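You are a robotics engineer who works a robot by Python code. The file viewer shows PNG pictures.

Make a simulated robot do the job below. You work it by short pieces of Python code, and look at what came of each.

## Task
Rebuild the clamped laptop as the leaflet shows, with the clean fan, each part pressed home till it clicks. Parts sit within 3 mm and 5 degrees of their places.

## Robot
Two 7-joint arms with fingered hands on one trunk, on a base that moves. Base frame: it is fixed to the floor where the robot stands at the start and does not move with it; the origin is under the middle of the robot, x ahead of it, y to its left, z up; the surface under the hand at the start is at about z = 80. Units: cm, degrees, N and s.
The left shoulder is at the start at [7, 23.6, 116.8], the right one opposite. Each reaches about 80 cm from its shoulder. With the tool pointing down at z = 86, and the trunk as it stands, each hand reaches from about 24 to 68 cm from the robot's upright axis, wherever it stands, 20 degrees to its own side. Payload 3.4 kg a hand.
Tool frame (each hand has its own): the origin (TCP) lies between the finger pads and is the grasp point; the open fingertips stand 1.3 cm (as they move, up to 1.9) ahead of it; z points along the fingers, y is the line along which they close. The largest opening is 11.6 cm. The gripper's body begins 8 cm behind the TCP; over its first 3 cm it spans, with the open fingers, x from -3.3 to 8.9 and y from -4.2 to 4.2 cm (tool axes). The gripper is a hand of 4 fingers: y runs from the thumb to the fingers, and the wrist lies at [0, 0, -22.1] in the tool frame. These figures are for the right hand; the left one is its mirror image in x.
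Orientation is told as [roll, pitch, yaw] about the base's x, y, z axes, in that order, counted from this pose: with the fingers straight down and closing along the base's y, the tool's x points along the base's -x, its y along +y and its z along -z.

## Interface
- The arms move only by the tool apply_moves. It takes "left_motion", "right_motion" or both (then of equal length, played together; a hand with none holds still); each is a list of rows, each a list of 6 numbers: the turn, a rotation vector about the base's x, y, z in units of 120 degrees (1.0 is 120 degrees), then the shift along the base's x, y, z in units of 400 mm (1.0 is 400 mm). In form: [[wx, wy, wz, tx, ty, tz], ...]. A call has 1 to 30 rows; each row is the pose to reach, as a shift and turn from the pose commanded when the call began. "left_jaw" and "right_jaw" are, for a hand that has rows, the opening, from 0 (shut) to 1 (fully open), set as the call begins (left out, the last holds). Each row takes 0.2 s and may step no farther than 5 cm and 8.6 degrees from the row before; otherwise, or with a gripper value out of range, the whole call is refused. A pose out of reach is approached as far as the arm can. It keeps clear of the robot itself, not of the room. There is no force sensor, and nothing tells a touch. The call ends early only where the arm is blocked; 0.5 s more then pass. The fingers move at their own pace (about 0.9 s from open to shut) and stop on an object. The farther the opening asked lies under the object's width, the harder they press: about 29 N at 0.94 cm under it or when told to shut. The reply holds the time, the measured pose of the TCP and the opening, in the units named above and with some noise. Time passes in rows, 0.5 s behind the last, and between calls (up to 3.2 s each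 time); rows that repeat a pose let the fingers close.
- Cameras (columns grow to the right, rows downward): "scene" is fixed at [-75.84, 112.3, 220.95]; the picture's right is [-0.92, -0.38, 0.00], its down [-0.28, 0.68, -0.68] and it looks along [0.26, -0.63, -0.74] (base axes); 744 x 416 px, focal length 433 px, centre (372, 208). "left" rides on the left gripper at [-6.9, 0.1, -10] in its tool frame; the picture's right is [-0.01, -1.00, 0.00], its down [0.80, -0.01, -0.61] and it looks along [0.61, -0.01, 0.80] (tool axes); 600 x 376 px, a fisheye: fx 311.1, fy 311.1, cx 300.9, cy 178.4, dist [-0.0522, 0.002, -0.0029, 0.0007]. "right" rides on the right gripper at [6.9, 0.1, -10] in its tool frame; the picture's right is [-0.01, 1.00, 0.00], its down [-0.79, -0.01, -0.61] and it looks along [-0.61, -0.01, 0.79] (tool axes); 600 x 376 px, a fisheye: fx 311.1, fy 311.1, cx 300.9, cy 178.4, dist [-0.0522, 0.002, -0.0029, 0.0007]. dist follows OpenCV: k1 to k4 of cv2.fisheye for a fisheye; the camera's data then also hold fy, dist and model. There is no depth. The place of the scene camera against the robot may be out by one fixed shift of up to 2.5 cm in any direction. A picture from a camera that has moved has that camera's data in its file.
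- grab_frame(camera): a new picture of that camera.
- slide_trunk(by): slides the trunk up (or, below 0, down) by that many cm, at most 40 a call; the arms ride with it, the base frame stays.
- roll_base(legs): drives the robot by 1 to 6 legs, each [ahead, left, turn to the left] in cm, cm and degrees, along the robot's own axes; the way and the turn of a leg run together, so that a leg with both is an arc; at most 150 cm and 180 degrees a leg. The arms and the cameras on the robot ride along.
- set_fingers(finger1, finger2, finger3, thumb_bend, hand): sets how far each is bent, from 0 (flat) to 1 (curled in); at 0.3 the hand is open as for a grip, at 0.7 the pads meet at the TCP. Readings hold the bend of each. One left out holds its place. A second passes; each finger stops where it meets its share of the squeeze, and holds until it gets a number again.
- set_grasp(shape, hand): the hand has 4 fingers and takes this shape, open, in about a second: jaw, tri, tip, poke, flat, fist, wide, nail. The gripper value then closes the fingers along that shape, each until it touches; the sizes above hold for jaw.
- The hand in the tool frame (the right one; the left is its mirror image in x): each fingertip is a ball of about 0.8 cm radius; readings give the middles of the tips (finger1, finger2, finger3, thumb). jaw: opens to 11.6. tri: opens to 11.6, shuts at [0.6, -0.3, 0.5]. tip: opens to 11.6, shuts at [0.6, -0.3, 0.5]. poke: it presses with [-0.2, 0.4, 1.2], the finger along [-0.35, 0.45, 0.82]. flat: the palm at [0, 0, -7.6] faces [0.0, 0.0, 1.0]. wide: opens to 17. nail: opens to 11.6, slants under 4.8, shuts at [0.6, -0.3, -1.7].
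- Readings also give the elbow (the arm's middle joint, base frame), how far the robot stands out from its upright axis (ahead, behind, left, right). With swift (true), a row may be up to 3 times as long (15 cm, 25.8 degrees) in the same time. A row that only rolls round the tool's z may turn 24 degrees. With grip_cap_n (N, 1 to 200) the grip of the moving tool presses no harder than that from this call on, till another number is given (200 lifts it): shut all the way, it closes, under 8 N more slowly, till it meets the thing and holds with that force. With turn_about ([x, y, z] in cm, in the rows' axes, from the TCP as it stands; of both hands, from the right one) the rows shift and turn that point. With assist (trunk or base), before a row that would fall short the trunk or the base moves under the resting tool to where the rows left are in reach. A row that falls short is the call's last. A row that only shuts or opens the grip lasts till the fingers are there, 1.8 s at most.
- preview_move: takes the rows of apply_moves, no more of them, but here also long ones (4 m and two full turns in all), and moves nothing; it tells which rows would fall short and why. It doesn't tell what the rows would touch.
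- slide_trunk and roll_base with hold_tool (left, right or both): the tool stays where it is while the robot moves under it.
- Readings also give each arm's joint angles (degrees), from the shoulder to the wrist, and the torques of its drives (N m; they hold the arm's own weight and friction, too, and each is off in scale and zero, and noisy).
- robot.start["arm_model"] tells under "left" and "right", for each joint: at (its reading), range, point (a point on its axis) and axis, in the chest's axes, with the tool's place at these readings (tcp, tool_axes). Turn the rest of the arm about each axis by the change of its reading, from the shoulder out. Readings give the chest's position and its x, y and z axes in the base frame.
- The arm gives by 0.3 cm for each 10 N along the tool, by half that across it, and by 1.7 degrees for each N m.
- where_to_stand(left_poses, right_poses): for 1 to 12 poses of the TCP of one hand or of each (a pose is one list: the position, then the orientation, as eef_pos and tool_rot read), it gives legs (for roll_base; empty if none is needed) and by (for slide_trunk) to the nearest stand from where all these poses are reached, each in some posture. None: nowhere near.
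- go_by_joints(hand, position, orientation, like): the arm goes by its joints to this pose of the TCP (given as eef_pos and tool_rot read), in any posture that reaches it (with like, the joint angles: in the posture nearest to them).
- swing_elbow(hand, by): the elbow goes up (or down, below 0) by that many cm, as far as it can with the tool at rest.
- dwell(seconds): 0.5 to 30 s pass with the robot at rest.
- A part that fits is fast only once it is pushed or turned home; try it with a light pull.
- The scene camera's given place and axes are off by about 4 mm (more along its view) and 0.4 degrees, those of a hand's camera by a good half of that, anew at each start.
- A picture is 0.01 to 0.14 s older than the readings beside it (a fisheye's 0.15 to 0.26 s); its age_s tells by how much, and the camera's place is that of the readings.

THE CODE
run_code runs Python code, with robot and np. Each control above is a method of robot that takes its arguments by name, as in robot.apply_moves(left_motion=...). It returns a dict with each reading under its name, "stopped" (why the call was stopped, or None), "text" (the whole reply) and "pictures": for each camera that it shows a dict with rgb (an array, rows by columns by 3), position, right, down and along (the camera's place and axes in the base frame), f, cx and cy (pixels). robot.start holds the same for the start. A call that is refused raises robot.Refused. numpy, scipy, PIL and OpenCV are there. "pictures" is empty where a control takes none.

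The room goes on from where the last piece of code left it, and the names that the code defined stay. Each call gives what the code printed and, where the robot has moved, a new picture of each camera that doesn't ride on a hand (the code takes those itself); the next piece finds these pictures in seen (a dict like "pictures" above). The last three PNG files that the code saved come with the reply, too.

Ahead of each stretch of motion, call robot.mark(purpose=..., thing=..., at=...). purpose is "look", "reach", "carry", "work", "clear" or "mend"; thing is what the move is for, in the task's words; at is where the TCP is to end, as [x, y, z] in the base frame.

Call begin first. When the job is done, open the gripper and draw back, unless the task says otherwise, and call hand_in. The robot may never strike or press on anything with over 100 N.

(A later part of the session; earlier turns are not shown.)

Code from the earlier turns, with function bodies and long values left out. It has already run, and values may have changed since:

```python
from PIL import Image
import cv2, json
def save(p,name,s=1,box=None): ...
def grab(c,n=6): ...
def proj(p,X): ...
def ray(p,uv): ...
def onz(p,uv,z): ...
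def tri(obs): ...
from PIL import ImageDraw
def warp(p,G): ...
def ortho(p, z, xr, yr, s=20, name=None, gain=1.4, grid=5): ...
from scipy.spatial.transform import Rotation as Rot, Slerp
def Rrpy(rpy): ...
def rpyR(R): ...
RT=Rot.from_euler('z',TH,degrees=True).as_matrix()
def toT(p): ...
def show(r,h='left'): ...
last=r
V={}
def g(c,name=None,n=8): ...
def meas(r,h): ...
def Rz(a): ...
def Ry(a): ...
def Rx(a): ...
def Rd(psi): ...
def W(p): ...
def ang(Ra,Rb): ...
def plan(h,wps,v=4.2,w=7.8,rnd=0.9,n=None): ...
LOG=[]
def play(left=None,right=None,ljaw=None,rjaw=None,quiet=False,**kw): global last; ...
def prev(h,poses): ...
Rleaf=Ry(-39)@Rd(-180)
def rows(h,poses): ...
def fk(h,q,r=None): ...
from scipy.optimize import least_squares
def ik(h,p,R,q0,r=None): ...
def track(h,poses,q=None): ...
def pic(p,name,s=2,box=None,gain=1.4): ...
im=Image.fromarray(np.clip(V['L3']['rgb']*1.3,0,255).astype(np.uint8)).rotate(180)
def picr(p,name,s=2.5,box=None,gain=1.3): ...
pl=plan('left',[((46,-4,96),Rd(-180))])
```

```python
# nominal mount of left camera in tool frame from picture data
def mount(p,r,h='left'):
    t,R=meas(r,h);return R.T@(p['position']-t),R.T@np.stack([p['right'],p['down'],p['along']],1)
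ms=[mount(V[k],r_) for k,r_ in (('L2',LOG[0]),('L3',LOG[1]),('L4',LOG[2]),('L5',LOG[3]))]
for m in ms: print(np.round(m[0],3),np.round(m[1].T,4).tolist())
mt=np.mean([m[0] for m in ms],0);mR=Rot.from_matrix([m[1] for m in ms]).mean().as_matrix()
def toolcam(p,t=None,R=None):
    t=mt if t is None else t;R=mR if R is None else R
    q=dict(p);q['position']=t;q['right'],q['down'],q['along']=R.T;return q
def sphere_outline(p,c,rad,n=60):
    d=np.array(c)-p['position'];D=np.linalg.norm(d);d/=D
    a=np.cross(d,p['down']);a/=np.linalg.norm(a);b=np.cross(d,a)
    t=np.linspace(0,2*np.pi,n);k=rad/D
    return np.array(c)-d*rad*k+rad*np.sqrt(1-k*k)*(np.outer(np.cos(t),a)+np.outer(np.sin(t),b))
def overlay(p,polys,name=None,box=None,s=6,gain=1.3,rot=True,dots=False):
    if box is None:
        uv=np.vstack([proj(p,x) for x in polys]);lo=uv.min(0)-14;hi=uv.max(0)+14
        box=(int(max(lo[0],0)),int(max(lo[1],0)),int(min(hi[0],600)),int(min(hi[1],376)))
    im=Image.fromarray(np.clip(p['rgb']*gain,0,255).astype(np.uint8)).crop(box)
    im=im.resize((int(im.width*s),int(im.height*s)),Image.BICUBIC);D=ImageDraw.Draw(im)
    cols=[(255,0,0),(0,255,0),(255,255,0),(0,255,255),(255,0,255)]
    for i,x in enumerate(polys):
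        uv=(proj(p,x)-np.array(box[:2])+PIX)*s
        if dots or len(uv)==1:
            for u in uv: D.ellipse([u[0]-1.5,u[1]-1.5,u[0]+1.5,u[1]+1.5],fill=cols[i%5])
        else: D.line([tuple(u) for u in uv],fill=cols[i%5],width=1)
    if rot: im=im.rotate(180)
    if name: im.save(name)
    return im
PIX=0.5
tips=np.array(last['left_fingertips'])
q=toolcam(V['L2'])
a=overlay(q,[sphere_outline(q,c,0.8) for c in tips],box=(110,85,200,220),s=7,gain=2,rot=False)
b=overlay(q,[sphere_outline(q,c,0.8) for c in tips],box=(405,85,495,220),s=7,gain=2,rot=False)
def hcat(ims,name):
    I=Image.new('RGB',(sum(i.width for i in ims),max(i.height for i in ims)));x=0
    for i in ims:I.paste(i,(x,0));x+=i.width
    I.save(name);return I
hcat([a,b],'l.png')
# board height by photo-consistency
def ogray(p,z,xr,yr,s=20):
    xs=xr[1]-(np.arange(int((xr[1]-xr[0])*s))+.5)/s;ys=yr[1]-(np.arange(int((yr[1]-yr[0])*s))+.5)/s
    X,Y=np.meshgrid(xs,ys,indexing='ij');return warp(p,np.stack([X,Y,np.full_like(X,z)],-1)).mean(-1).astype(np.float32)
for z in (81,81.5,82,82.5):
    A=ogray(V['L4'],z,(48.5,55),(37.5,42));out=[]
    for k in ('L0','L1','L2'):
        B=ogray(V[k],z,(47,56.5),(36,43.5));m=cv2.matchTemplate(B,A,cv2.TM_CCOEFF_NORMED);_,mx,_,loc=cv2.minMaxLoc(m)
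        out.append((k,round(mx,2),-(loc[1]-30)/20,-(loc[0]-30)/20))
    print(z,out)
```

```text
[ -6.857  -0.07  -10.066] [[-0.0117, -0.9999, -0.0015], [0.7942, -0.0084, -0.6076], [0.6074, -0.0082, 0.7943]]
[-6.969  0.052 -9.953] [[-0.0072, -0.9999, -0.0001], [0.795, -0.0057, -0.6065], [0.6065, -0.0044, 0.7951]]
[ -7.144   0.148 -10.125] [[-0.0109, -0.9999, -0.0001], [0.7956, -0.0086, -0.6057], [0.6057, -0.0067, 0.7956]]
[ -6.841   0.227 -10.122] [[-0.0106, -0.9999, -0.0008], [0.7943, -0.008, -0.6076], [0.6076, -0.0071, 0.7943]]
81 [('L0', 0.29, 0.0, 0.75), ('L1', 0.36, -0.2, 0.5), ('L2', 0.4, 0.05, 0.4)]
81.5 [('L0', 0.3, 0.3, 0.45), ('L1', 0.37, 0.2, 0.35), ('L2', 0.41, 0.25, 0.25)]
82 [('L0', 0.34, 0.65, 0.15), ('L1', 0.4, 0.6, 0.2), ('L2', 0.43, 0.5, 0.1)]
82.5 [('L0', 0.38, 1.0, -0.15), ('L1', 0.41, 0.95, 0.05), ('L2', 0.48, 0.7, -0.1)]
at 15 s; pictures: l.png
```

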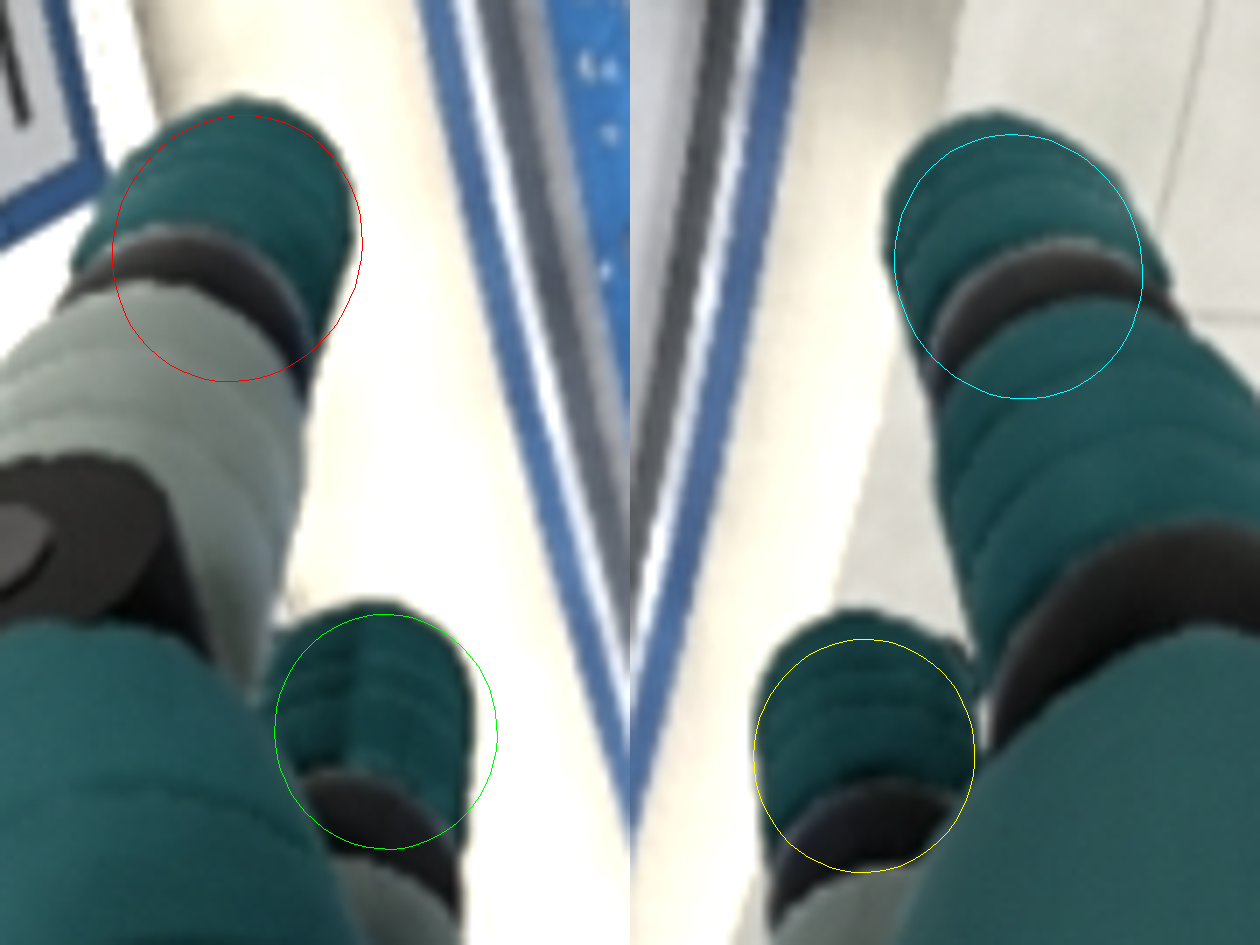

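```python
mt=np.array([-6.9,0.1,-10.0])
for k in ('L2','L3','L4','L5'):
    p=V[k];Rc=np.stack([p['right'],p['down'],p['along']],1);R=Rc@mR.T
    print(k,np.round(p['position']-R@mt,2),np.round(rpyR(R),2))
def hp(a,s1=1.5,s2=8): return cv2.GaussianBlur(a,(0,0),s1)-cv2.GaussianBlur(a,(0,0),s2)
ims=[]
for k in ('L4','L2','L1','L0'):
    ims.append(ortho(V[k],81.4,(43,59),(27,53),28,grid=2))
def grid2(ims,name,nc=2):
    w=max(i.width for i in ims);h=max(i.height for i in ims);nr=(len(ims)+nc-1)//nc
    I=Image.new('RGB',(w*nc,h*nr))
    for j,i in enumerate(ims):I.paste(i,((j%nc)*w,(j//nc)*h))
    I.save(name);return I
grid2(ims,'l.png')
```

```text
L2 [46.84 33.98 99.06] [  0.15   0.35 -89.91]
L3 [ 66.93  44.15 103.14] [ -0.2   38.78 179.69]
L4 [45.89 36.95 92.08] [ 3.0000e-02  1.2000e-01 -1.7995e+02]
L5 [46.03 -3.93 95.96] [-1.0000e-02  1.5000e-01 -1.7997e+02]
at 15 s; pictures: l.png
```

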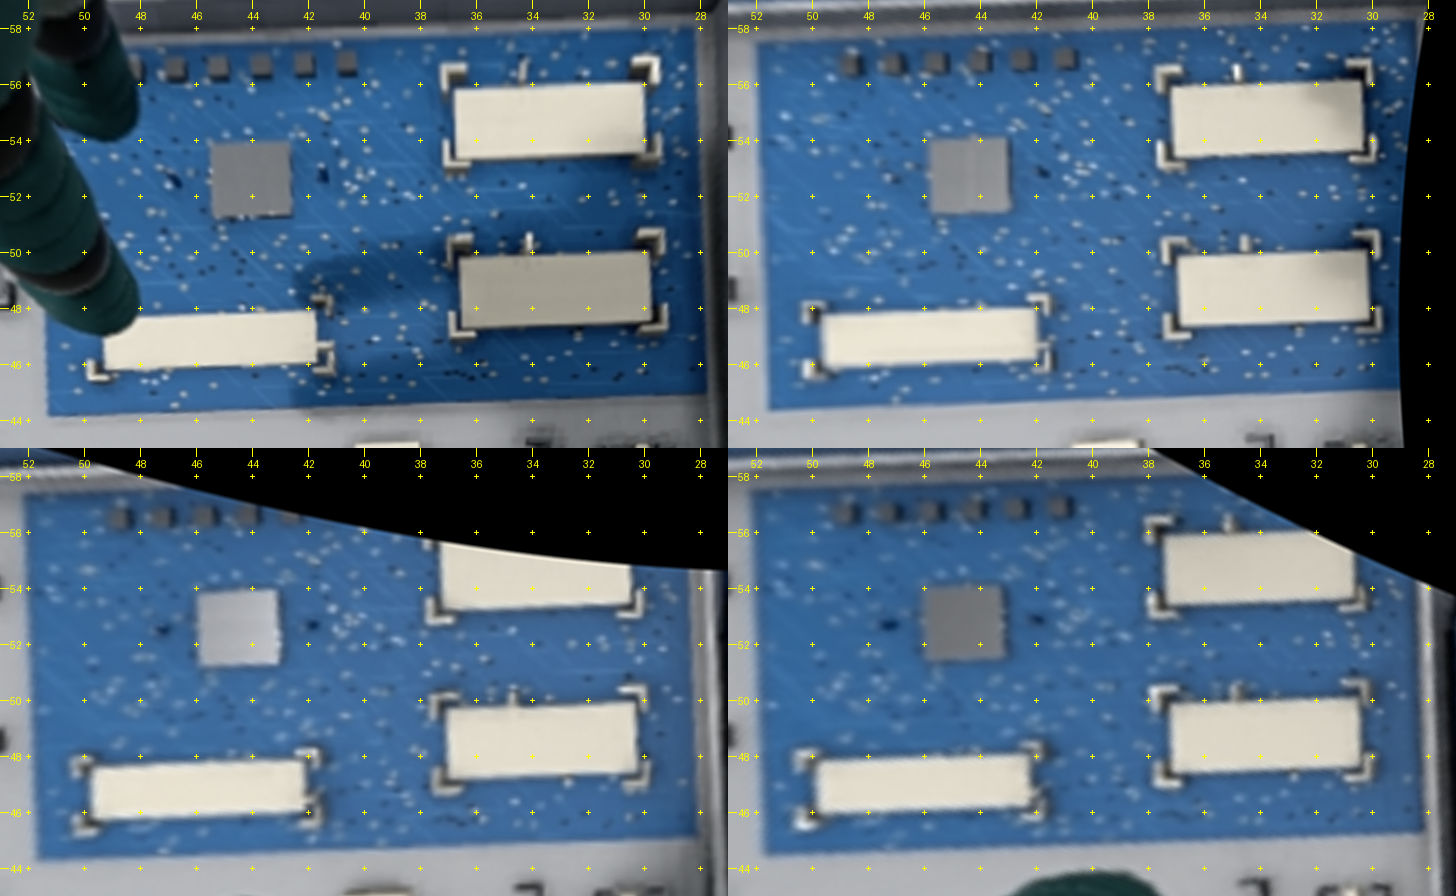

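```python
def tcp_of(p):
    Rc=np.stack([p['right'],p['down'],p['along']],1);R=Rot.from_matrix(Rc@mR.T).as_matrix();return p['position']-R@mt,R
def fuse(lst):
    return np.mean([x[0] for x in lst],0),Rot.from_matrix([x[1] for x in lst]).mean().as_matrix()
PRI={}
PRI['L0']=fuse([tcp_of(V['L0']),meas(robot.start,'left')])
PRI['L1']=fuse([tcp_of(V['L1']),(np.array([50.1176,22.8955,107.38]),RT.T@Rrpy([-0.1,0,14.3]))])
for k,rr,c in (('L2',LOG[0],((47,34,99),Rd(-90))),('L3',LOG[1],((67,44,103.2),Rleaf)),('L4',LOG[2],((46,37,92),Rd(-180))),('L5',LOG[3],((46,-4,96),Rd(-180)))):
    PRI[k]=fuse([tcp_of(V[k]),meas(rr,'left'),(np.array(c[0],float),c[1])])
CAL=np.zeros(6);DV={}
def cam(k,cal=None,dv=None):
    cal=CAL if cal is None else cal
    dv=DV.get(k,np.zeros(6)) if dv is None else dv
    t,R=PRI[k];t=t+dv[:3];R=Rot.from_rotvec(np.radians(dv[3:])).as_matrix()@R
    q=dict(V[k]);q['position']=t+R@(mt+cal[:3]);Rc=R@Rot.from_rotvec(np.radians(cal[3:])).as_matrix()@mR
    q['right'],q['down'],q['along']=Rc.T;return q
def ocol(p,z,xr,yr,s=20):
    xs=xr[1]-(np.arange(int(round((xr[1]-xr[0])*s)))+.5)/s;ys=yr[1]-(np.arange(int(round((yr[1]-yr[0])*s)))+.5)/s
    X,Y=np.meshgrid(xs,ys,indexing='ij');return warp(p,np.stack([X,Y,np.full_like(X,z)],-1))
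def match(pa,pb,X,half=1.0,srch=0.8,s=20,thr=0.6,blur=1.5):
    A=ocol(pa,X[2],(X[0]-half-.5,X[0]+half+.5),(X[1]-half-.5,X[1]+half+.5),s)
    B=ocol(pb,X[2],(X[0]-half-srch-.5,X[0]+half+srch+.5),(X[1]-half-srch-.5,X[1]+half+srch+.5),s)
    if (B.sum(-1)<1).any() or (A.sum(-1)<1).any(): return None
    m=int(.5*s);a=hp(np.log(A.mean(-1).clip(5)),blur,7)[m:-m,m:-m];b=hp(np.log(B.mean(-1).clip(5)),blur*.7,7)[m:-m,m:-m]
    M=cv2.matchTemplate(b,a,cv2.TM_CCOEFF_NORMED);_,mx,_,(j,i)=cv2.minMaxLoc(M)
    if mx<thr or i in(0,M.shape[0]-1) or j in(0,M.shape[1]-1):return None
    di=.5*(M[i-1,j]-M[i+1,j])/(M[i-1,j]-2*M[i,j]+M[i+1,j]);dj=.5*(M[i,j-1]-M[i,j+1])/(M[i,j-1]-2*M[i,j]+M[i,j+1])
    c=(M.shape[0]-1)/2
    return proj(pb,np.array([X[0]-(i+di-c)/s,X[1]-(j+dj-c)/s,X[2]])),mx
pts=[(f,l) for f in (49.3,50.3,51.8,53.3,54.8) for l in (38.5,39.7)]+[(50,l) for l in (41.2,42.7,44.2,45.7)]+[(55.1,l) for l in (41.2,42.7,44.2,45.7)]+[(51.8,l) for l in (31.5,33,34.5,36)]+[(45.9,l) for l in (29.7,31.5,33,34.5,36.5,38.5,39.8)]+[(47.6,39)]
OBS=[]
for f,l in pts:
    X=np.array([f,l,81.4]);o={'L4':proj(cam('L4'),X)}
    for k in ('L0','L1','L2'):
        m=match(cam('L4'),cam(k),X,half=0.85,blur=2)
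        if m:o[k]=m[0]
    if len(o)>1:OBS.append(dict(X=X,o=o,g='board'))
print(len(OBS),{k:sum(k in o['o'] for o in OBS) for k in ('L0','L1','L2')})
for o in OBS: print(o['X'][:2],{k:np.round(onz(cam(k),uv,81.4)[:2]-o['X'][:2],2).tolist() for k,uv in o['o'].items() if k!='L4'})
```

```text
30 {'L0': 28, 'L1': 23, 'L2': 29}
[49.3 38.5] {'L0': [0.2, 0.45], 'L1': [0.02, 0.31], 'L2': [0.21, 0.14]}
[49.3 39.7] {'L0': [0.2, 0.44], 'L1': [0.05, 0.31], 'L2': [0.21, 0.14]}
[50.3 38.5] {'L1': [0.02, 0.29], 'L2': [0.2, 0.15]}
[50.3 39.7] {'L0': [0.2, 0.44], 'L1': [0.04, 0.33], 'L2': [0.19, 0.17]}
[51.8 38.5] {'L0': [0.21, 0.42], 'L1': [0.06, 0.31], 'L2': [0.25, 0.15]}
[51.8 39.7] {'L0': [0.21, 0.44], 'L1': [0.05, 0.32], 'L2': [0.24, 0.16]}
[53.3 38.5] {'L0': [0.23, 0.52], 'L1': [0.08, 0.35], 'L2': [0.26, 0.19]}
[53.3 39.7] {'L0': [0.21, 0.43], 'L1': [0.08, 0.33], 'L2': [0.24, 0.16]}
[54.8 38.5] {'L0': [0.2, 0.51], 'L2': [0.25, 0.18]}
[54.8 39.7] {'L0': [0.2, 0.44], 'L2': [0.23, 0.17]}
[50.  41.2] {'L0': [0.2, 0.44], 'L1': [0.05, 0.34], 'L2': [0.23, 0.16]}
[50.  42.7] {'L0': [0.2, 0.44], 'L1': [0.02, 0.34], 'L2': [0.2, 0.16]}
[50.  44.2] {'L0': [0.2, 0.46], 'L1': [0.02, 0.35], 'L2': [0.23, 0.18]}
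[50.  45.7] {'L0': [0.21, 0.45], 'L1': [0.03, 0.34], 'L2': [0.21, 0.17]}
[55.1 41.2] {'L0': [0.23, 0.44], 'L2': [0.27, 0.16]}
[55.1 42.7] {'L0': [0.26, 0.46], 'L2': [0.3, 0.18]}
[55.1 44.2] {'L0': [0.28, 0.46], 'L2': [0.31, 0.17]}
[55.1 45.7] {'L0': [0.24, 0.49], 'L2': [0.3, 0.2]}
[51.8 31.5] {'L0': [0.21, 0.42], 'L1': [0.07, 0.29], 'L2': [0.22, 0.15]}
[51.8 33. ] {'L0': [0.21, 0.42], 'L1': [0.08, 0.31], 'L2': [0.23, 0.16]}
[51.8 34.5] {'L0': [0.19, 0.41], 'L1': [0.05, 0.3], 'L2': [0.22, 0.16]}
[51.8 36. ] {'L0': [0.15, 0.43], 'L1': [0.03, 0.3], 'L2': [0.19, 0.15]}
[45.9 29.7] {'L0': [0.23, 0.39], 'L1': [0.08, 0.28]}
[45.9 31.5] {'L0': [0.2, 0.44], 'L1': [0.07, 0.29], 'L2': [0.18, 0.12]}
[45.9 33. ] {'L0': [0.2, 0.42], 'L1': [0.03, 0.3], 'L2': [0.17, 0.14]}
[45.9 34.5] {'L0': [0.17, 0.42], 'L1': [0.04, 0.28], 'L2': [0.16, 0.13]}
[45.9 36.5] {'L2': [0.16, 0.16]}
[45.9 38.5] {'L0': [0.18, 0.43], 'L1': [0.02, 0.29], 'L2': [0.17, 0.14]}
[45.9 39.8] {'L0': [0.21, 0.41], 'L1': [0.03, 0.29], 'L2': [0.19, 0.15]}
[47.6 39. ] {'L0': [0.2, 0.42], 'L1': [0.02, 0.31], 'L2': [0.18, 0.15]}
at 15 s; pictures: none, as the robot has not moved
```

```python
def pcol(p,X,e1,e2,half,s=20):
    n=int(round(2*half*s));t=half-(np.arange(n)+.5)/s
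    A,B=np.meshgrid(t,t,indexing='ij');return warp(p,X+A[...,None]*e1+B[...,None]*e2)
def matchp(pa,pb,X,e1=np.array([1.,0,0]),e2=np.array([0,1.,0]),half=1.0,srch=0.8,s=20,thr=0.7,blur=1.5):
    A=pcol(pa,X,e1,e2,half+.5,s);B=pcol(pb,X,e1,e2,half+srch+.5,s)
    m=int(.5*s)
    if (B[m:-m,m:-m].sum(-1)<1).any() or (A[m:-m,m:-m].sum(-1)<1).any(): return None
    a=hp(A.mean(-1),blur,10)[m:-m,m:-m];b=hp(B.mean(-1),blur,10)[m:-m,m:-m]
    M=cv2.matchTemplate(b,a,cv2.TM_CCOEFF_NORMED);_,mx,_,(j,i)=cv2.minMaxLoc(M)
    if mx<thr or i in(0,M.shape[0]-1) or j in(0,M.shape[1]-1):return None
    di=.5*(M[i-1,j]-M[i+1,j])/(M[i-1,j]-2*M[i,j]+M[i+1,j]);dj=.5*(M[i,j-1]-M[i,j+1])/(M[i,j-1]-2*M[i,j]+M[i,j+1])
    c=(M.shape[0]-1)/2
    return proj(pb,X-(i+di-c)/s*e1-(j+dj-c)/s*e2),mx
def addpt(ref,X,others,g='free',**kw):
    X=np.array(X,float);o={ref:proj(cam(ref),X)};sc={}
    for k in others:
        m=matchp(cam(ref),cam(k),X,**kw)
        if m:o[k]=m[0];sc[k]=round(m[1],2)
    if len(o)>1:
        Xt,res=tri([(cam(k),uv) for k,uv in o.items()]);OBS.append(dict(X=Xt,o=o,g=g));print(np.round(Xt,2),sc,[x.tolist() for x in res])
    else: print(X,'none')
for X2 in ((41.6,6.5),(41.6,16.8),(41.3,10),(41.2,13.5),(39.2,16.3),(39.3,13.0)):
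    addpt('L5',(*X2,82),('L0','L1','L4'),half=0.9,srch=1.0)
for X2 in ((42.5,-14),(41.7,-12.5),(50,-12),(51,-14),(50.3,1.1),(55,-6.5)):
    addpt('L5',onz(cam('L5'),proj(cam('L5'),(*X2,82)),81),('L0','L1'),half=1.0,srch=1.2)
addpt('L4',onz(cam('L4'),((1500-1352)/2.5-.5,(940-622)/2.5-.5),81.8),('L1',),half=1.3,srch=1.2)
# leaflet plane
up=np.array([np.sin(np.radians(28.5)),0,np.cos(np.radians(28.5))]);lf=Rz(1.5)@np.array([0,1.,0]);up=Rz(1.5)@up;nl=np.cross(lf,up)
def onplane(p,uv,X0,n):
    d=ray(p,uv);return p['position']+d*((X0-p['position'])@n)/(d@n)
X0=np.array([65.5,45,80.])
def plimg(p,s=25):
    a=31-(np.arange(31*s)+.5)/s;b=22-(np.arange(44*s)+.5)/s;A,B=np.meshgrid(a,b,indexing='ij')
    return Image.fromarray(np.clip(warp(p,X0+A[...,None]*up+B[...,None]*lf)*1.2,0,255).astype(np.uint8))
grid2([plimg(cam(k),17) for k in ('L2','L3','L4','L5')],'l.png')
```

```text
[41.68  6.59 81.76] {'L0': 0.99, 'L1': 0.99} [[-0.2, 0.6], [0.4, 0.5], [-0.4, -0.2]]
[41.61 16.98 81.83] {'L0': 0.98, 'L1': 0.96, 'L4': 0.98} [[0.2, -0.0], [1.0, 1.0], [0.1, 0.3], [1.4, 1.5]]
[41.33 10.1  81.82] {'L0': 0.97, 'L1': 0.96, 'L4': 0.97} [[-0.0, 0.1], [0.8, 1.1], [-0.0, 0.5], [1.2, 1.3]]
[41.22 13.65 81.82] {'L0': 0.98, 'L1': 0.96, 'L4': 0.99} [[0.2, 0.1], [1.1, 1.0], [0.0, 0.4], [1.4, 1.3]]
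[39.21 16.46 81.82] {'L0': 0.99, 'L1': 0.98, 'L4': 0.99} [[0.1, 0.1], [0.9, 0.9], [-0.0, 0.5], [1.3, 1.4]]
[39.3  13.14 81.83] {'L0': 0.99, 'L1': 0.98, 'L4': 0.99} [[0.2, 0.0], [1.0, 1.0], [-0.1, 0.4], [1.2, 1.3]]
[ 42.74 -14.62  80.55] {'L0': 0.94, 'L1': 0.88} [[-0.1, 0.4], [0.3, 0.3], [-0.3, -0.1]]
[ 41.87 -12.94  80.81] {'L0': 0.96, 'L1': 0.94} [[-0.2, 0.5], [0.3, 0.3], [-0.4, -0.1]]
[ 50.63 -12.47  80.69] {'L1': 0.91} [[-0.3, 0.3], [-0.2, 0.1]]
[ 51.69 -14.58  80.69] {'L1': 0.92} [[-0.3, 0.3], [-0.2, 0.0]]
[50.76894278  1.31395326 81.        ] none
[56.22 -6.71 80.22] {'L1': 0.86} [[-0.2, 0.3], [-0.2, 0.1]]
[48.88 13.73 81.44] {'L1': 0.98} [[0.9, 0.6], [0.6, 0.9]]
at 15 s; pictures: l.png
```

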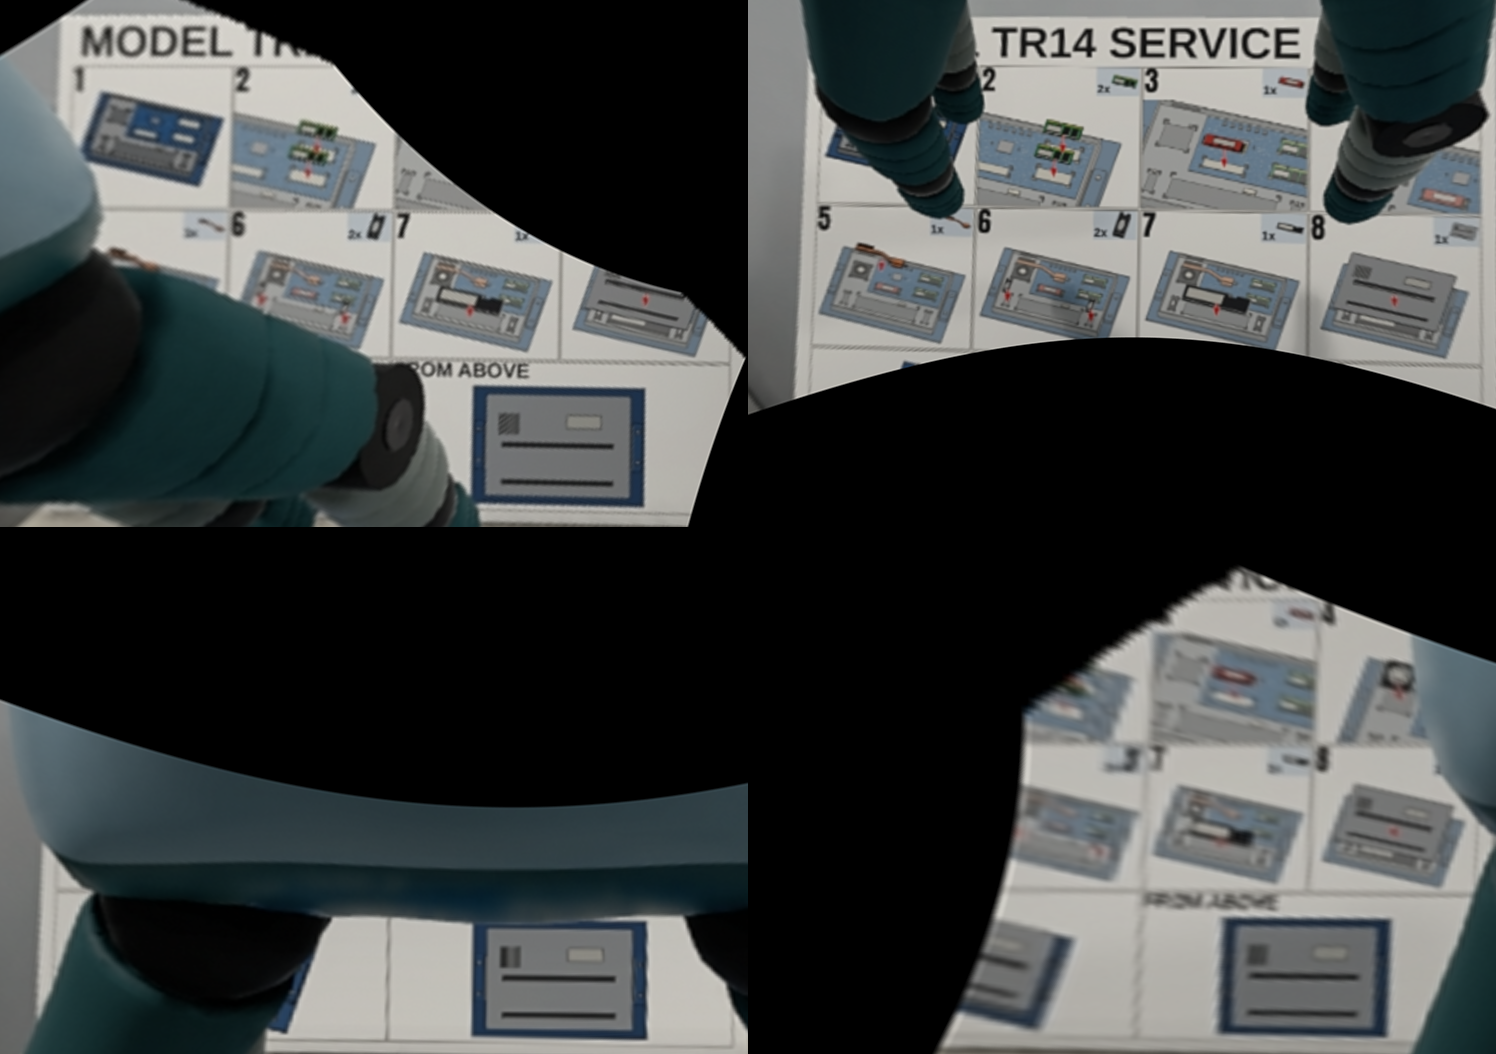

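```python
def LP(u,v): return X0+(31-v/17)*up+(22-u/17)*lf
kw=dict(e1=up,e2=lf,half=1.2,srch=1.0,g='leaf')
for u,v in ((320,135),(310,165),(290,45),(245,80),(375,225),(400,228)): addpt('L3',LP(u,v),('L2',),**kw)
for u,v in ((440,280),(480,300),(520,285),(640,295),(600,320)): addpt('L3',LP(u,v),('L2','L5'),**kw)
for u,v in ((470,145),(540,80),(570,228),(720,228)): addpt('L3',LP(u,v),('L5',),**kw)
for u,v in ((508,428),(585,422),(610,445),(505,480),(612,482)): addpt('L2',LP(u,v),('L4','L5'),**kw)
from scipy.sparse import lil_matrix
SIG={'L0':(0.15,0.15),'L1':(0.07,0.1)}
ZB=81.4
def BA(verbose=True):
    global CAL,ZB
    keys=sorted({k for o in OBS for k in o['o']});nk=len(keys)
    x0=np.r_[CAL,np.concatenate([DV.get(k,np.zeros(6)) for k in keys]),ZB,np.concatenate([o['X'] for o in OBS])]
    idx={k:[i for i,o in enumerate(OBS) if k in o['o']] for k in keys}
    uvs={k:np.array([OBS[i]['o'][k] for i in idx[k]]) for k in keys}
    bd=[i for i,o in enumerate(OBS) if o['g']=='board']
    def f(x):
        cal=x[:6];X=x[7+6*nk:].reshape(-1,3);res=[cal[:3]/.2,cal[3:]/.25,(X[bd,2]-x[6+6*nk])/.005]
        for j,k in enumerate(keys):
            dv=x[6+6*j:12+6*j];s=SIG.get(k,(0.05,0.1))
            res+= [dv[:3]/s[0],dv[3:]/s[1],((proj(cam(k,cal,dv),X[idx[k]])-uvs[k])/.25).ravel()]
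        return np.concatenate(res)
    s=least_squares(f,x0,loss='soft_l1',f_scale=2,x_scale='jac',max_nfev=30)
    x=s.x;CAL=x[:6].copy();ZB=x[6+6*nk]
    C=np.linalg.inv(s.jac.T@s.jac);sd=np.sqrt(np.diag(C))
    for j,k in enumerate(keys):DV[k]=x[6+6*j:12+6*j].copy()
    for o,X in zip(OBS,x[7+6*nk:].reshape(-1,3)):o['X']=X.copy()
    print('CAL',np.round(CAL,3),'+-',np.round(sd[:6],3),'ZB',round(ZB,3),round(sd[6+6*nk],3))
    if verbose:
        for k in keys:
            e=proj(cam(k),np.array([OBS[i]['X'] for i in idx[k]]))-uvs[k]
            print(k,np.round(DV[k],2),len(e),'rms',np.round(np.sqrt((e**2).mean()),2))
BA()
for o in OBS:
    if o['g']=='free':print(np.round(o['X'],2))
q=toolcam(V['L2'],mt+CAL[:3],Rot.from_rotvec(np.radians(CAL[3:])).as_matrix()@mR)
a=overlay(q,[sphere_outline(q,c,0.8) for c in tips],box=(110,85,200,220),s=7,gain=2,rot=False)
b=overlay(q,[sphere_outline(q,c,0.8) for c in tips],box=(405,85,495,220),s=7,gain=2,rot=False)
hcat([a,b],'l.png')
```

```text
[ 76.67  48.52 100.16] {'L2': 0.99} [[0.0, -0.3], [-0.1, 0.1]]
[75.81 49.1  98.58] {'L2': 0.98} [[0.0, -0.5], [-0.2, 0.2]]
[ 78.89487334  50.29362737 104.9170499 ] none
[ 77.84353237  52.91406325 103.10772055] none
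[74.19 45.18 95.44] {'L2': 0.99} [[0.1, -0.5], [-0.2, 0.2]]
[74.15 43.69 95.3 ] {'L2': 0.99} [[0.0, -0.3], [-0.1, 0.1]]
[72.77 41.31 92.43] {'L2': 0.98, 'L5': 0.86} [[0.8, -1.6], [0.3, -0.8], [0.0, 1.1]]
[72.19 38.92 91.46] {'L2': 0.99, 'L5': 0.95} [[0.7, -1.4], [0.4, -0.7], [-0.0, 1.1]]
[72.64 36.56 92.29] {'L2': 0.98, 'L5': 0.93} [[0.6, -1.3], [0.5, -0.7], [-0.0, 1.1]]
[72.44 29.48 91.84] {'L5': 0.97} [[0.2, -1.3], [-0.1, 0.7]]
[71.7  31.85 90.57] {'L2': 0.98, 'L5': 0.92} [[0.5, -0.9], [0.7, -0.8], [-0.0, 1.0]]
[76.76 39.56 99.48] {'L5': 0.92} [[0.2, -1.8], [0.0, 0.7]]
[ 78.29777942  35.5670685  103.10772055] none
[74.33 33.61 95.26] {'L5': 0.82} [[0.2, -1.3], [-0.1, 0.6]]
[74.42228258 24.87372018 95.45684216] none
[68.49 37.21 84.85] {'L4': 0.96, 'L5': 0.97} [[1.3, -1.1], [0.7, 1.3], [-0.2, 0.2]]
[68.66 32.64 85.3 ] {'L4': 0.93, 'L5': 0.93} [[1.4, -1.0], [0.6, 1.4], [-0.3, 0.2]]
[67.97 31.16 84.16] {'L4': 0.98, 'L5': 0.97} [[1.7, -0.8], [0.5, 1.4], [-0.4, 0.3]]
[66.98 37.33 82.19] {'L4': 0.98, 'L5': 0.98} [[1.3, -0.9], [0.7, 1.4], [-0.3, 0.1]]
[66.89 31.01 82.32] {'L4': 0.99, 'L5': 0.98} [[1.7, -0.7], [0.5, 1.5], [-0.4, 0.2]]
CAL [-0.032 -0.025 -0.359  0.113  0.246 -0.106] +- [0.044 0.041 0.134 0.061 0.076 0.096] ZB 82.104 0.15
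L0 [-0.03 -0.03 -0.01  0.   -0.02 -0.05] 36 rms 0.09
L1 [ 0.02  0.04 -0.06  0.03 -0.02 -0.13] 35 rms 0.06
L2 [-0.03 -0.01 -0.04  0.01  0.04  0.02] 42 rms 0.08
L3 [-0.02  0.01 -0.02 -0.05  0.02  0.04] 11 rms 0.05
L4 [ 0.06  0.01  0.11  0.04 -0.08  0.02] 41 rms 0.08
L5 [-0.01 -0.03  0.01 -0.01  0.01  0.05] 23 rms 0.07
[41.64  6.57 82.33]
[41.61 16.96 82.29]
[41.33 10.1  82.3 ]
[41.22 13.64 82.29]
[39.2  16.44 82.28]
[39.3  13.12 82.29]
[ 42.74 -14.4   81.31]
[ 41.87 -12.75  81.55]
[ 50.57 -12.29  81.33]
[ 51.62 -14.38  81.34]
[56.13 -6.58 80.84]
[48.93 13.82 82.  ]
at 15 s; pictures: l.png
```

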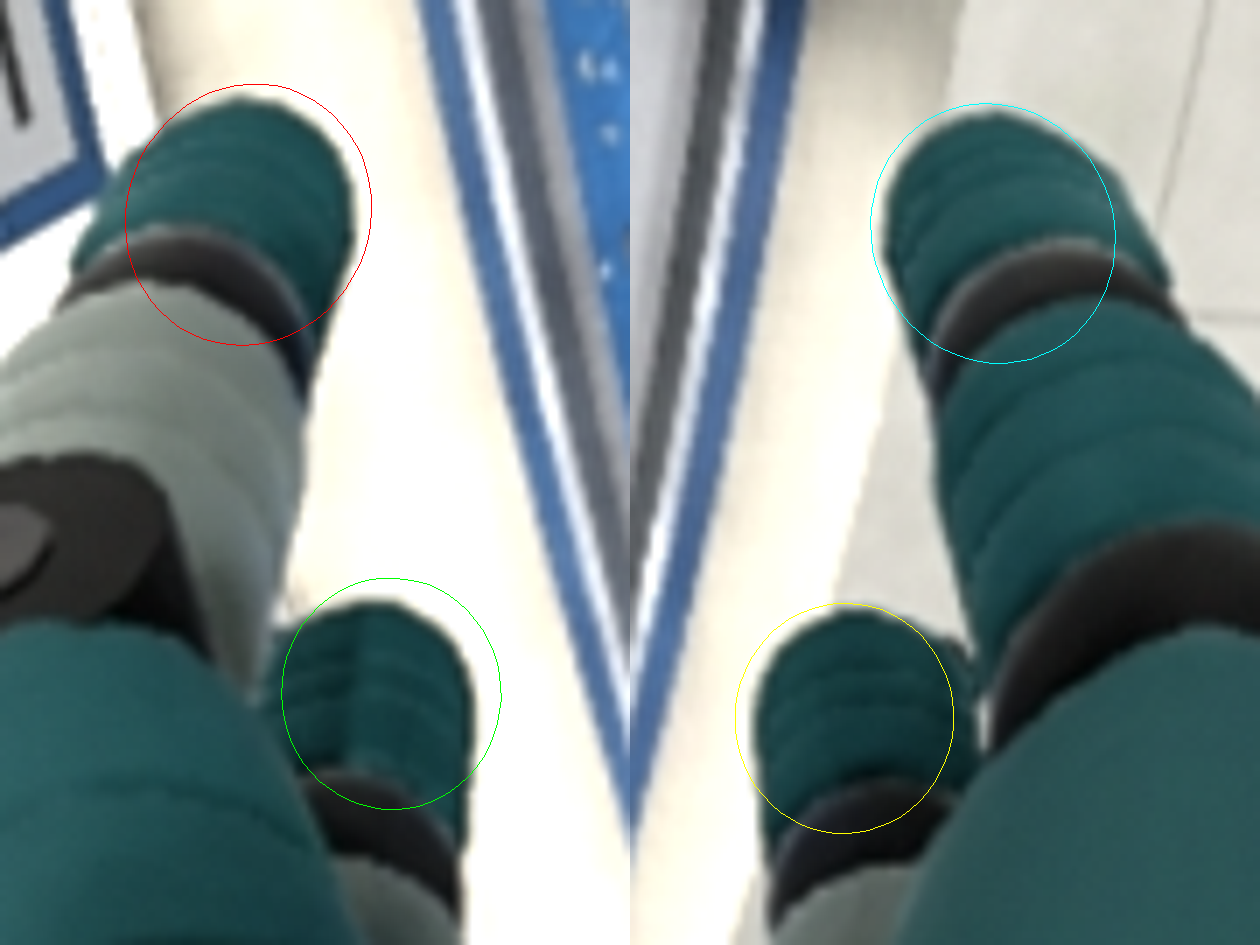

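```python
from scipy.ndimage import map_coordinates
def rect(x):
    cx,cy,cz,yaw,A,B,rx,ry=x   # A along local f, B along local l
    R=Rz(yaw)@Rx(rx)@Ry(ry)
    c=np.array([[A,B,0],[A,-B,0],[-A,-B,0],[-A,B,0],[A,B,0]])/2
    return c@R.T+np.array([cx,cy,cz])
def dens(poly,n=8):
    return np.vstack([np.linspace(poly[i],poly[i+1],n) for i in range(len(poly)-1)])
CH={'bright':lambda a:a.mean(-1),'dark':lambda a:-a.mean(-1),'red':lambda a:a[...,0],'notblue':lambda a:a[...,0]-a[...,2],'blue':lambda a:a[...,2]-a[...,0],
    'noB':lambda a:-a[...,2],'green':lambda a:a[...,1]-a[...,2],'pink':lambda a:a[...,0]-a[...,1]}
def edges(p,poly,ch,rng=3,n=12,skip=(),lo=.12,thr=4):
    I=cv2.GaussianBlur(CH[ch](p['rgb']).astype(np.float32),(0,0),0.5);cen=proj(p,poly[:-1].mean(0));out=[]
    for e in range(len(poly)-1):
        if e in skip: continue
        for t in np.linspace(lo,1-lo,n):
            X=poly[e]*(1-t)+poly[e+1]*t;u=proj(p,X);d=proj(p,X+1e-3*(poly[e+1]-poly[e]))-u;d/=np.linalg.norm(d);nn=np.array([-d[1],d[0]])
            if nn@(u-cen)<0:nn=-nn
            if not(3<u[0]<596 and 3<u[1]<372):continue
            s=np.arange(-rng-.5,rng+.51,.1);pts=u+s[:,None]*nn
            v=map_coordinates(I,[pts[:,1],pts[:,0]],order=3,mode='nearest');gr=v[:-10]-v[10:];ss=s[5:-5]
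            i=np.argmax(gr)
            if gr[i]<thr or i in(0,len(gr)-1):continue
            out.append((e,t,u+ss[i]*nn,nn,gr[i]))
    return out
def getcam(k): return cam(k) if isinstance(k,str) and k in PRI else (V[k] if isinstance(k,str) else k)
def fit(x0,views,ch,free=(0,1,2,3,4,5),rngs=(4,2,1.5),skip={},model=rect,name=None,s=8,lo=.12,quiet=False,thr=4):
    x=np.array(x0,float);free=list(free);cams=[getcam(k) for k in views]
    for rng in rngs:
        E=[edges(p,model(x),ch,rng,skip=skip.get(j,()),lo=lo,thr=thr) for j,p in enumerate(cams)]
        def f(y):
            z=x.copy();z[free]=y;P=model(z);res=[]
            for p,ee in zip(cams,E):
                if not ee:continue
                X=np.array([P[e]*(1-t)+P[e+1]*t for e,t,_,_,_ in ee])
                res.append(((proj(p,X)-np.array([a[2] for a in ee]))*np.array([a[3] for a in ee])).sum(1))
            return np.concatenate(res)
        sol=least_squares(f,x[free],loss='cauchy',f_scale=.3);x[free]=sol.x
    if not quiet:print(np.round(x,2).tolist(),'n',len(sol.fun),'med',round(float(np.median(abs(sol.fun))),2))
    if name: hcat([overlay(p,[dens(model(x))],s=s) for p in cams],name)
    return x
SE={}
SE['ram_far']=fit([54.6,33.5,82.3,1.5,2.6,6.6,0,0],['L4','L2','L0'],'red',lo=.2,name='l.png',s=5)
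SE['ram_near']=fit([48.6,33.4,82.3,1.5,2.6,6.6,0,0],['L4','L2','L1','L0'],'red',lo=.2)
SE['ssd']=fit([46.9,45.5,82.3,1.5,1.9,7.5,0,0],['L4','L2','L1','L0'],'red',lo=.2)
SE['cpu']=fit([52.5,44,82.3,1.5,2.7,2.7,0,0],['L4','L2','L1','L0'],'notblue')
SE['board']=fit([51,39.7,82.1,1.5,13,23,0,0],['L4','L2','L1','L0'],'blue',name='r.png',s=1.6)
SE['fan']=fit([51,55.3,81.8,1.5,5.1,5.2,0,0],['L2','L1','L0','L4'],'dark',lo=.25)
SE['bat']=fit([40,43.4,81.8,1.5,4.4,19.4,0,0],['L2','L1','L0','L4'],'dark',lo=.1)
SE['spkL']=fit([39.8,56.5,81.8,1.5,4.1,1.5,0,0],['L2','L1','L0','L4'],'dark',lo=.25,free=(0,1,2,5))
SE['spkR']=fit([40.6,30.3,81.8,1.5,4.1,1.5,0,0],['L2','L1','L0','L4'],'dark',lo=.25,free=(0,1,2,5))
PT={}
PT['ramB']=fit([56.7,-5.6,80.7,-42,3,6.8,0,0],['L5','L1'],'noB',name='s.png',s=9)
```

```text
[54.54, 33.59, 82.39, 2.42, 2.45, 6.62, 0.0, 0.0] n 133 med 0.1
[48.64, 33.38, 82.39, 2.05, 2.43, 6.61, 0.0, 0.0] n 192 med 0.1
[46.92, 45.46, 82.28, 1.96, 1.84, 7.48, 0.0, 0.0] n 188 med 0.11
[52.58, 44.06, 82.2, 2.16, 2.69, 2.9, 0.0, 0.0] n 192 med 0.18
[51.22, 39.84, 82.08, 2.02, 12.99, 23.31, 0.0, 0.0] n 148 med 0.1
[51.07, 55.74, 81.93, 2.32, 5.23, 5.4, 0.0, 0.0] n 168 med 0.1
[39.86, 43.62, 81.94, 2.07, 4.55, 19.67, 0.0, 0.0] n 148 med 0.1
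[39.55, 56.95, 81.92, 1.5, 4.1, 1.67, 0.0, 0.0] n 170 med 0.1
[40.49, 30.31, 81.97, 1.5, 4.1, 1.62, 0.0, 0.0] n 160 med 0.11
[57.05, -5.41, 80.7, -41.66, 2.76, 6.95, 0.0, 0.0] n 70 med 0.09
at 15 s; pictures: l.png, r.png, s.png
```

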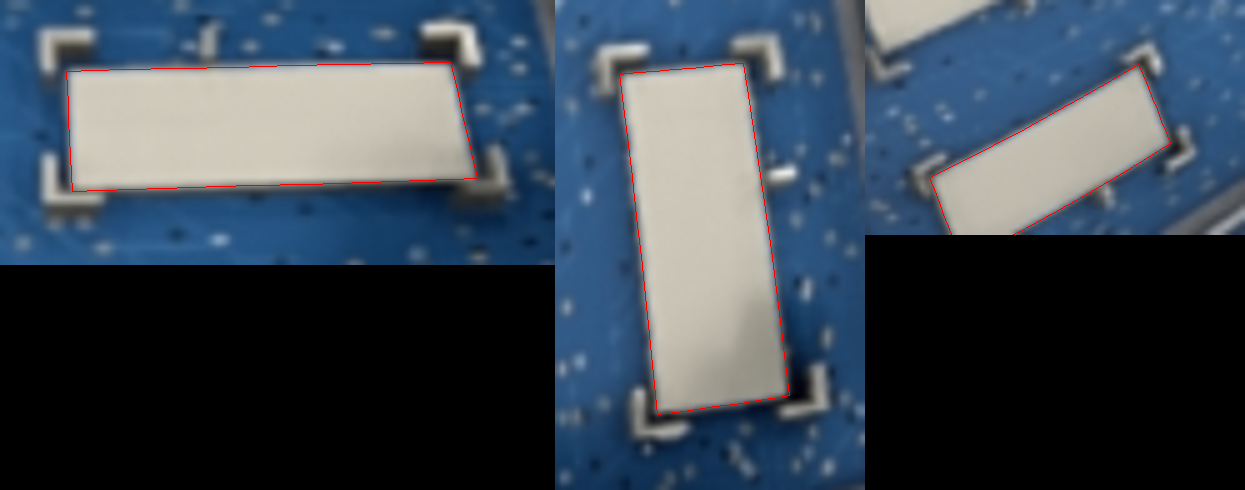

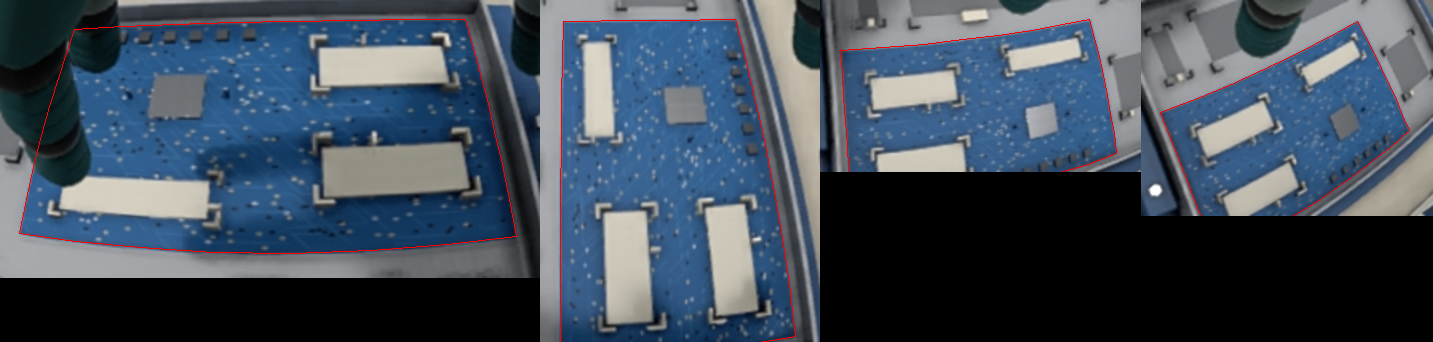

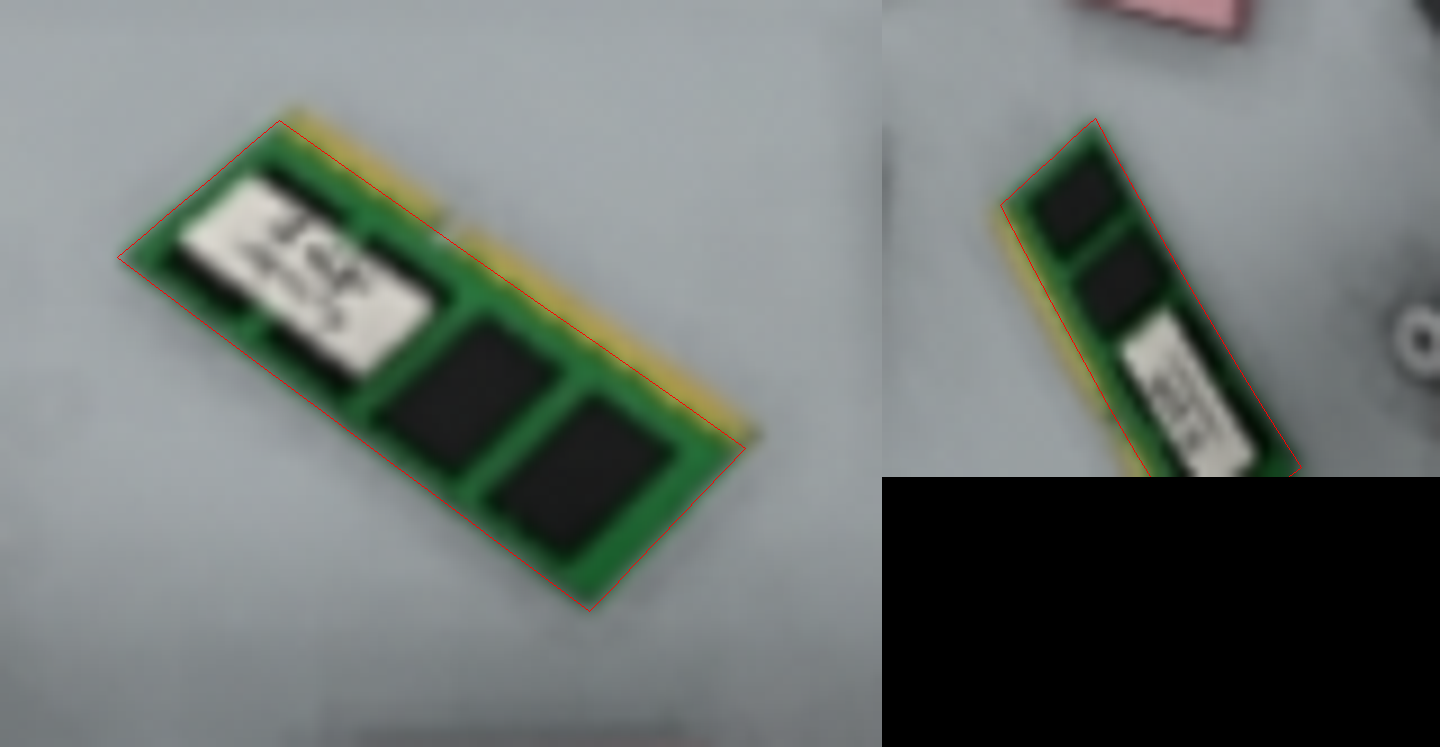

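```python
LY=2.05
def loc(p,c,yaw,hx,hy,s=60,gain=1.3,tick=0.5,marks=None):
    a=hx-(np.arange(int(2*hx*s))+.5)/s;b=hy-(np.arange(int(2*hy*s))+.5)/s;A,B=np.meshgrid(a,b,indexing='ij')
    R=Rz(yaw) if np.isscalar(yaw) else yaw
    G=np.array(c)+A[...,None]*R[:,0]+B[...,None]*R[:,1]
    I=Image.fromarray(np.clip(warp(getcam(p),G)*gain,0,255).astype(np.uint8));D=ImageDraw.Draw(I)
    if tick:
        for x in np.arange(-np.floor(hx/tick)*tick,hx,tick):
            for y in np.arange(-np.floor(hy/tick)*tick,hy,tick):
                u=(hy-y)*s;v=(hx-x)*s;big=abs(x-round(x))<1e-6 and abs(y-round(y))<1e-6
                k=3 if big else 0
                if abs(x)<1e-6 and abs(y)<1e-6:k=10
                D.line([(u-k,v),(u+k,v)],fill=(255,0,0));D.line([(u,v-k),(u,v+k)],fill=(255,0,0))
    if marks:
        for (x0,x1,y0,y1) in marks: D.rectangle([(hy-y1)*s,(hx-x1)*s,(hy-y0)*s,(hx-x0)*s],outline=(255,255,0))
    return I
c=SE['ram_near'][:2]
grid2([loc(k,(*c,z),LY,2.5,4.3,55) for z in (82.45,82.65,82.85,83.05) for k in ('L4','L2','L1')],'l.png',3)
c=SE['ram_far'][:2]
grid2([loc(k,(*c,z),LY,2.5,4.3,55) for z in (82.45,82.65,82.85,83.05) for k in ('L4','L2','L0')],'r.png',3)
```

```text
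at 15 s; pictures: l.png, r.png
```

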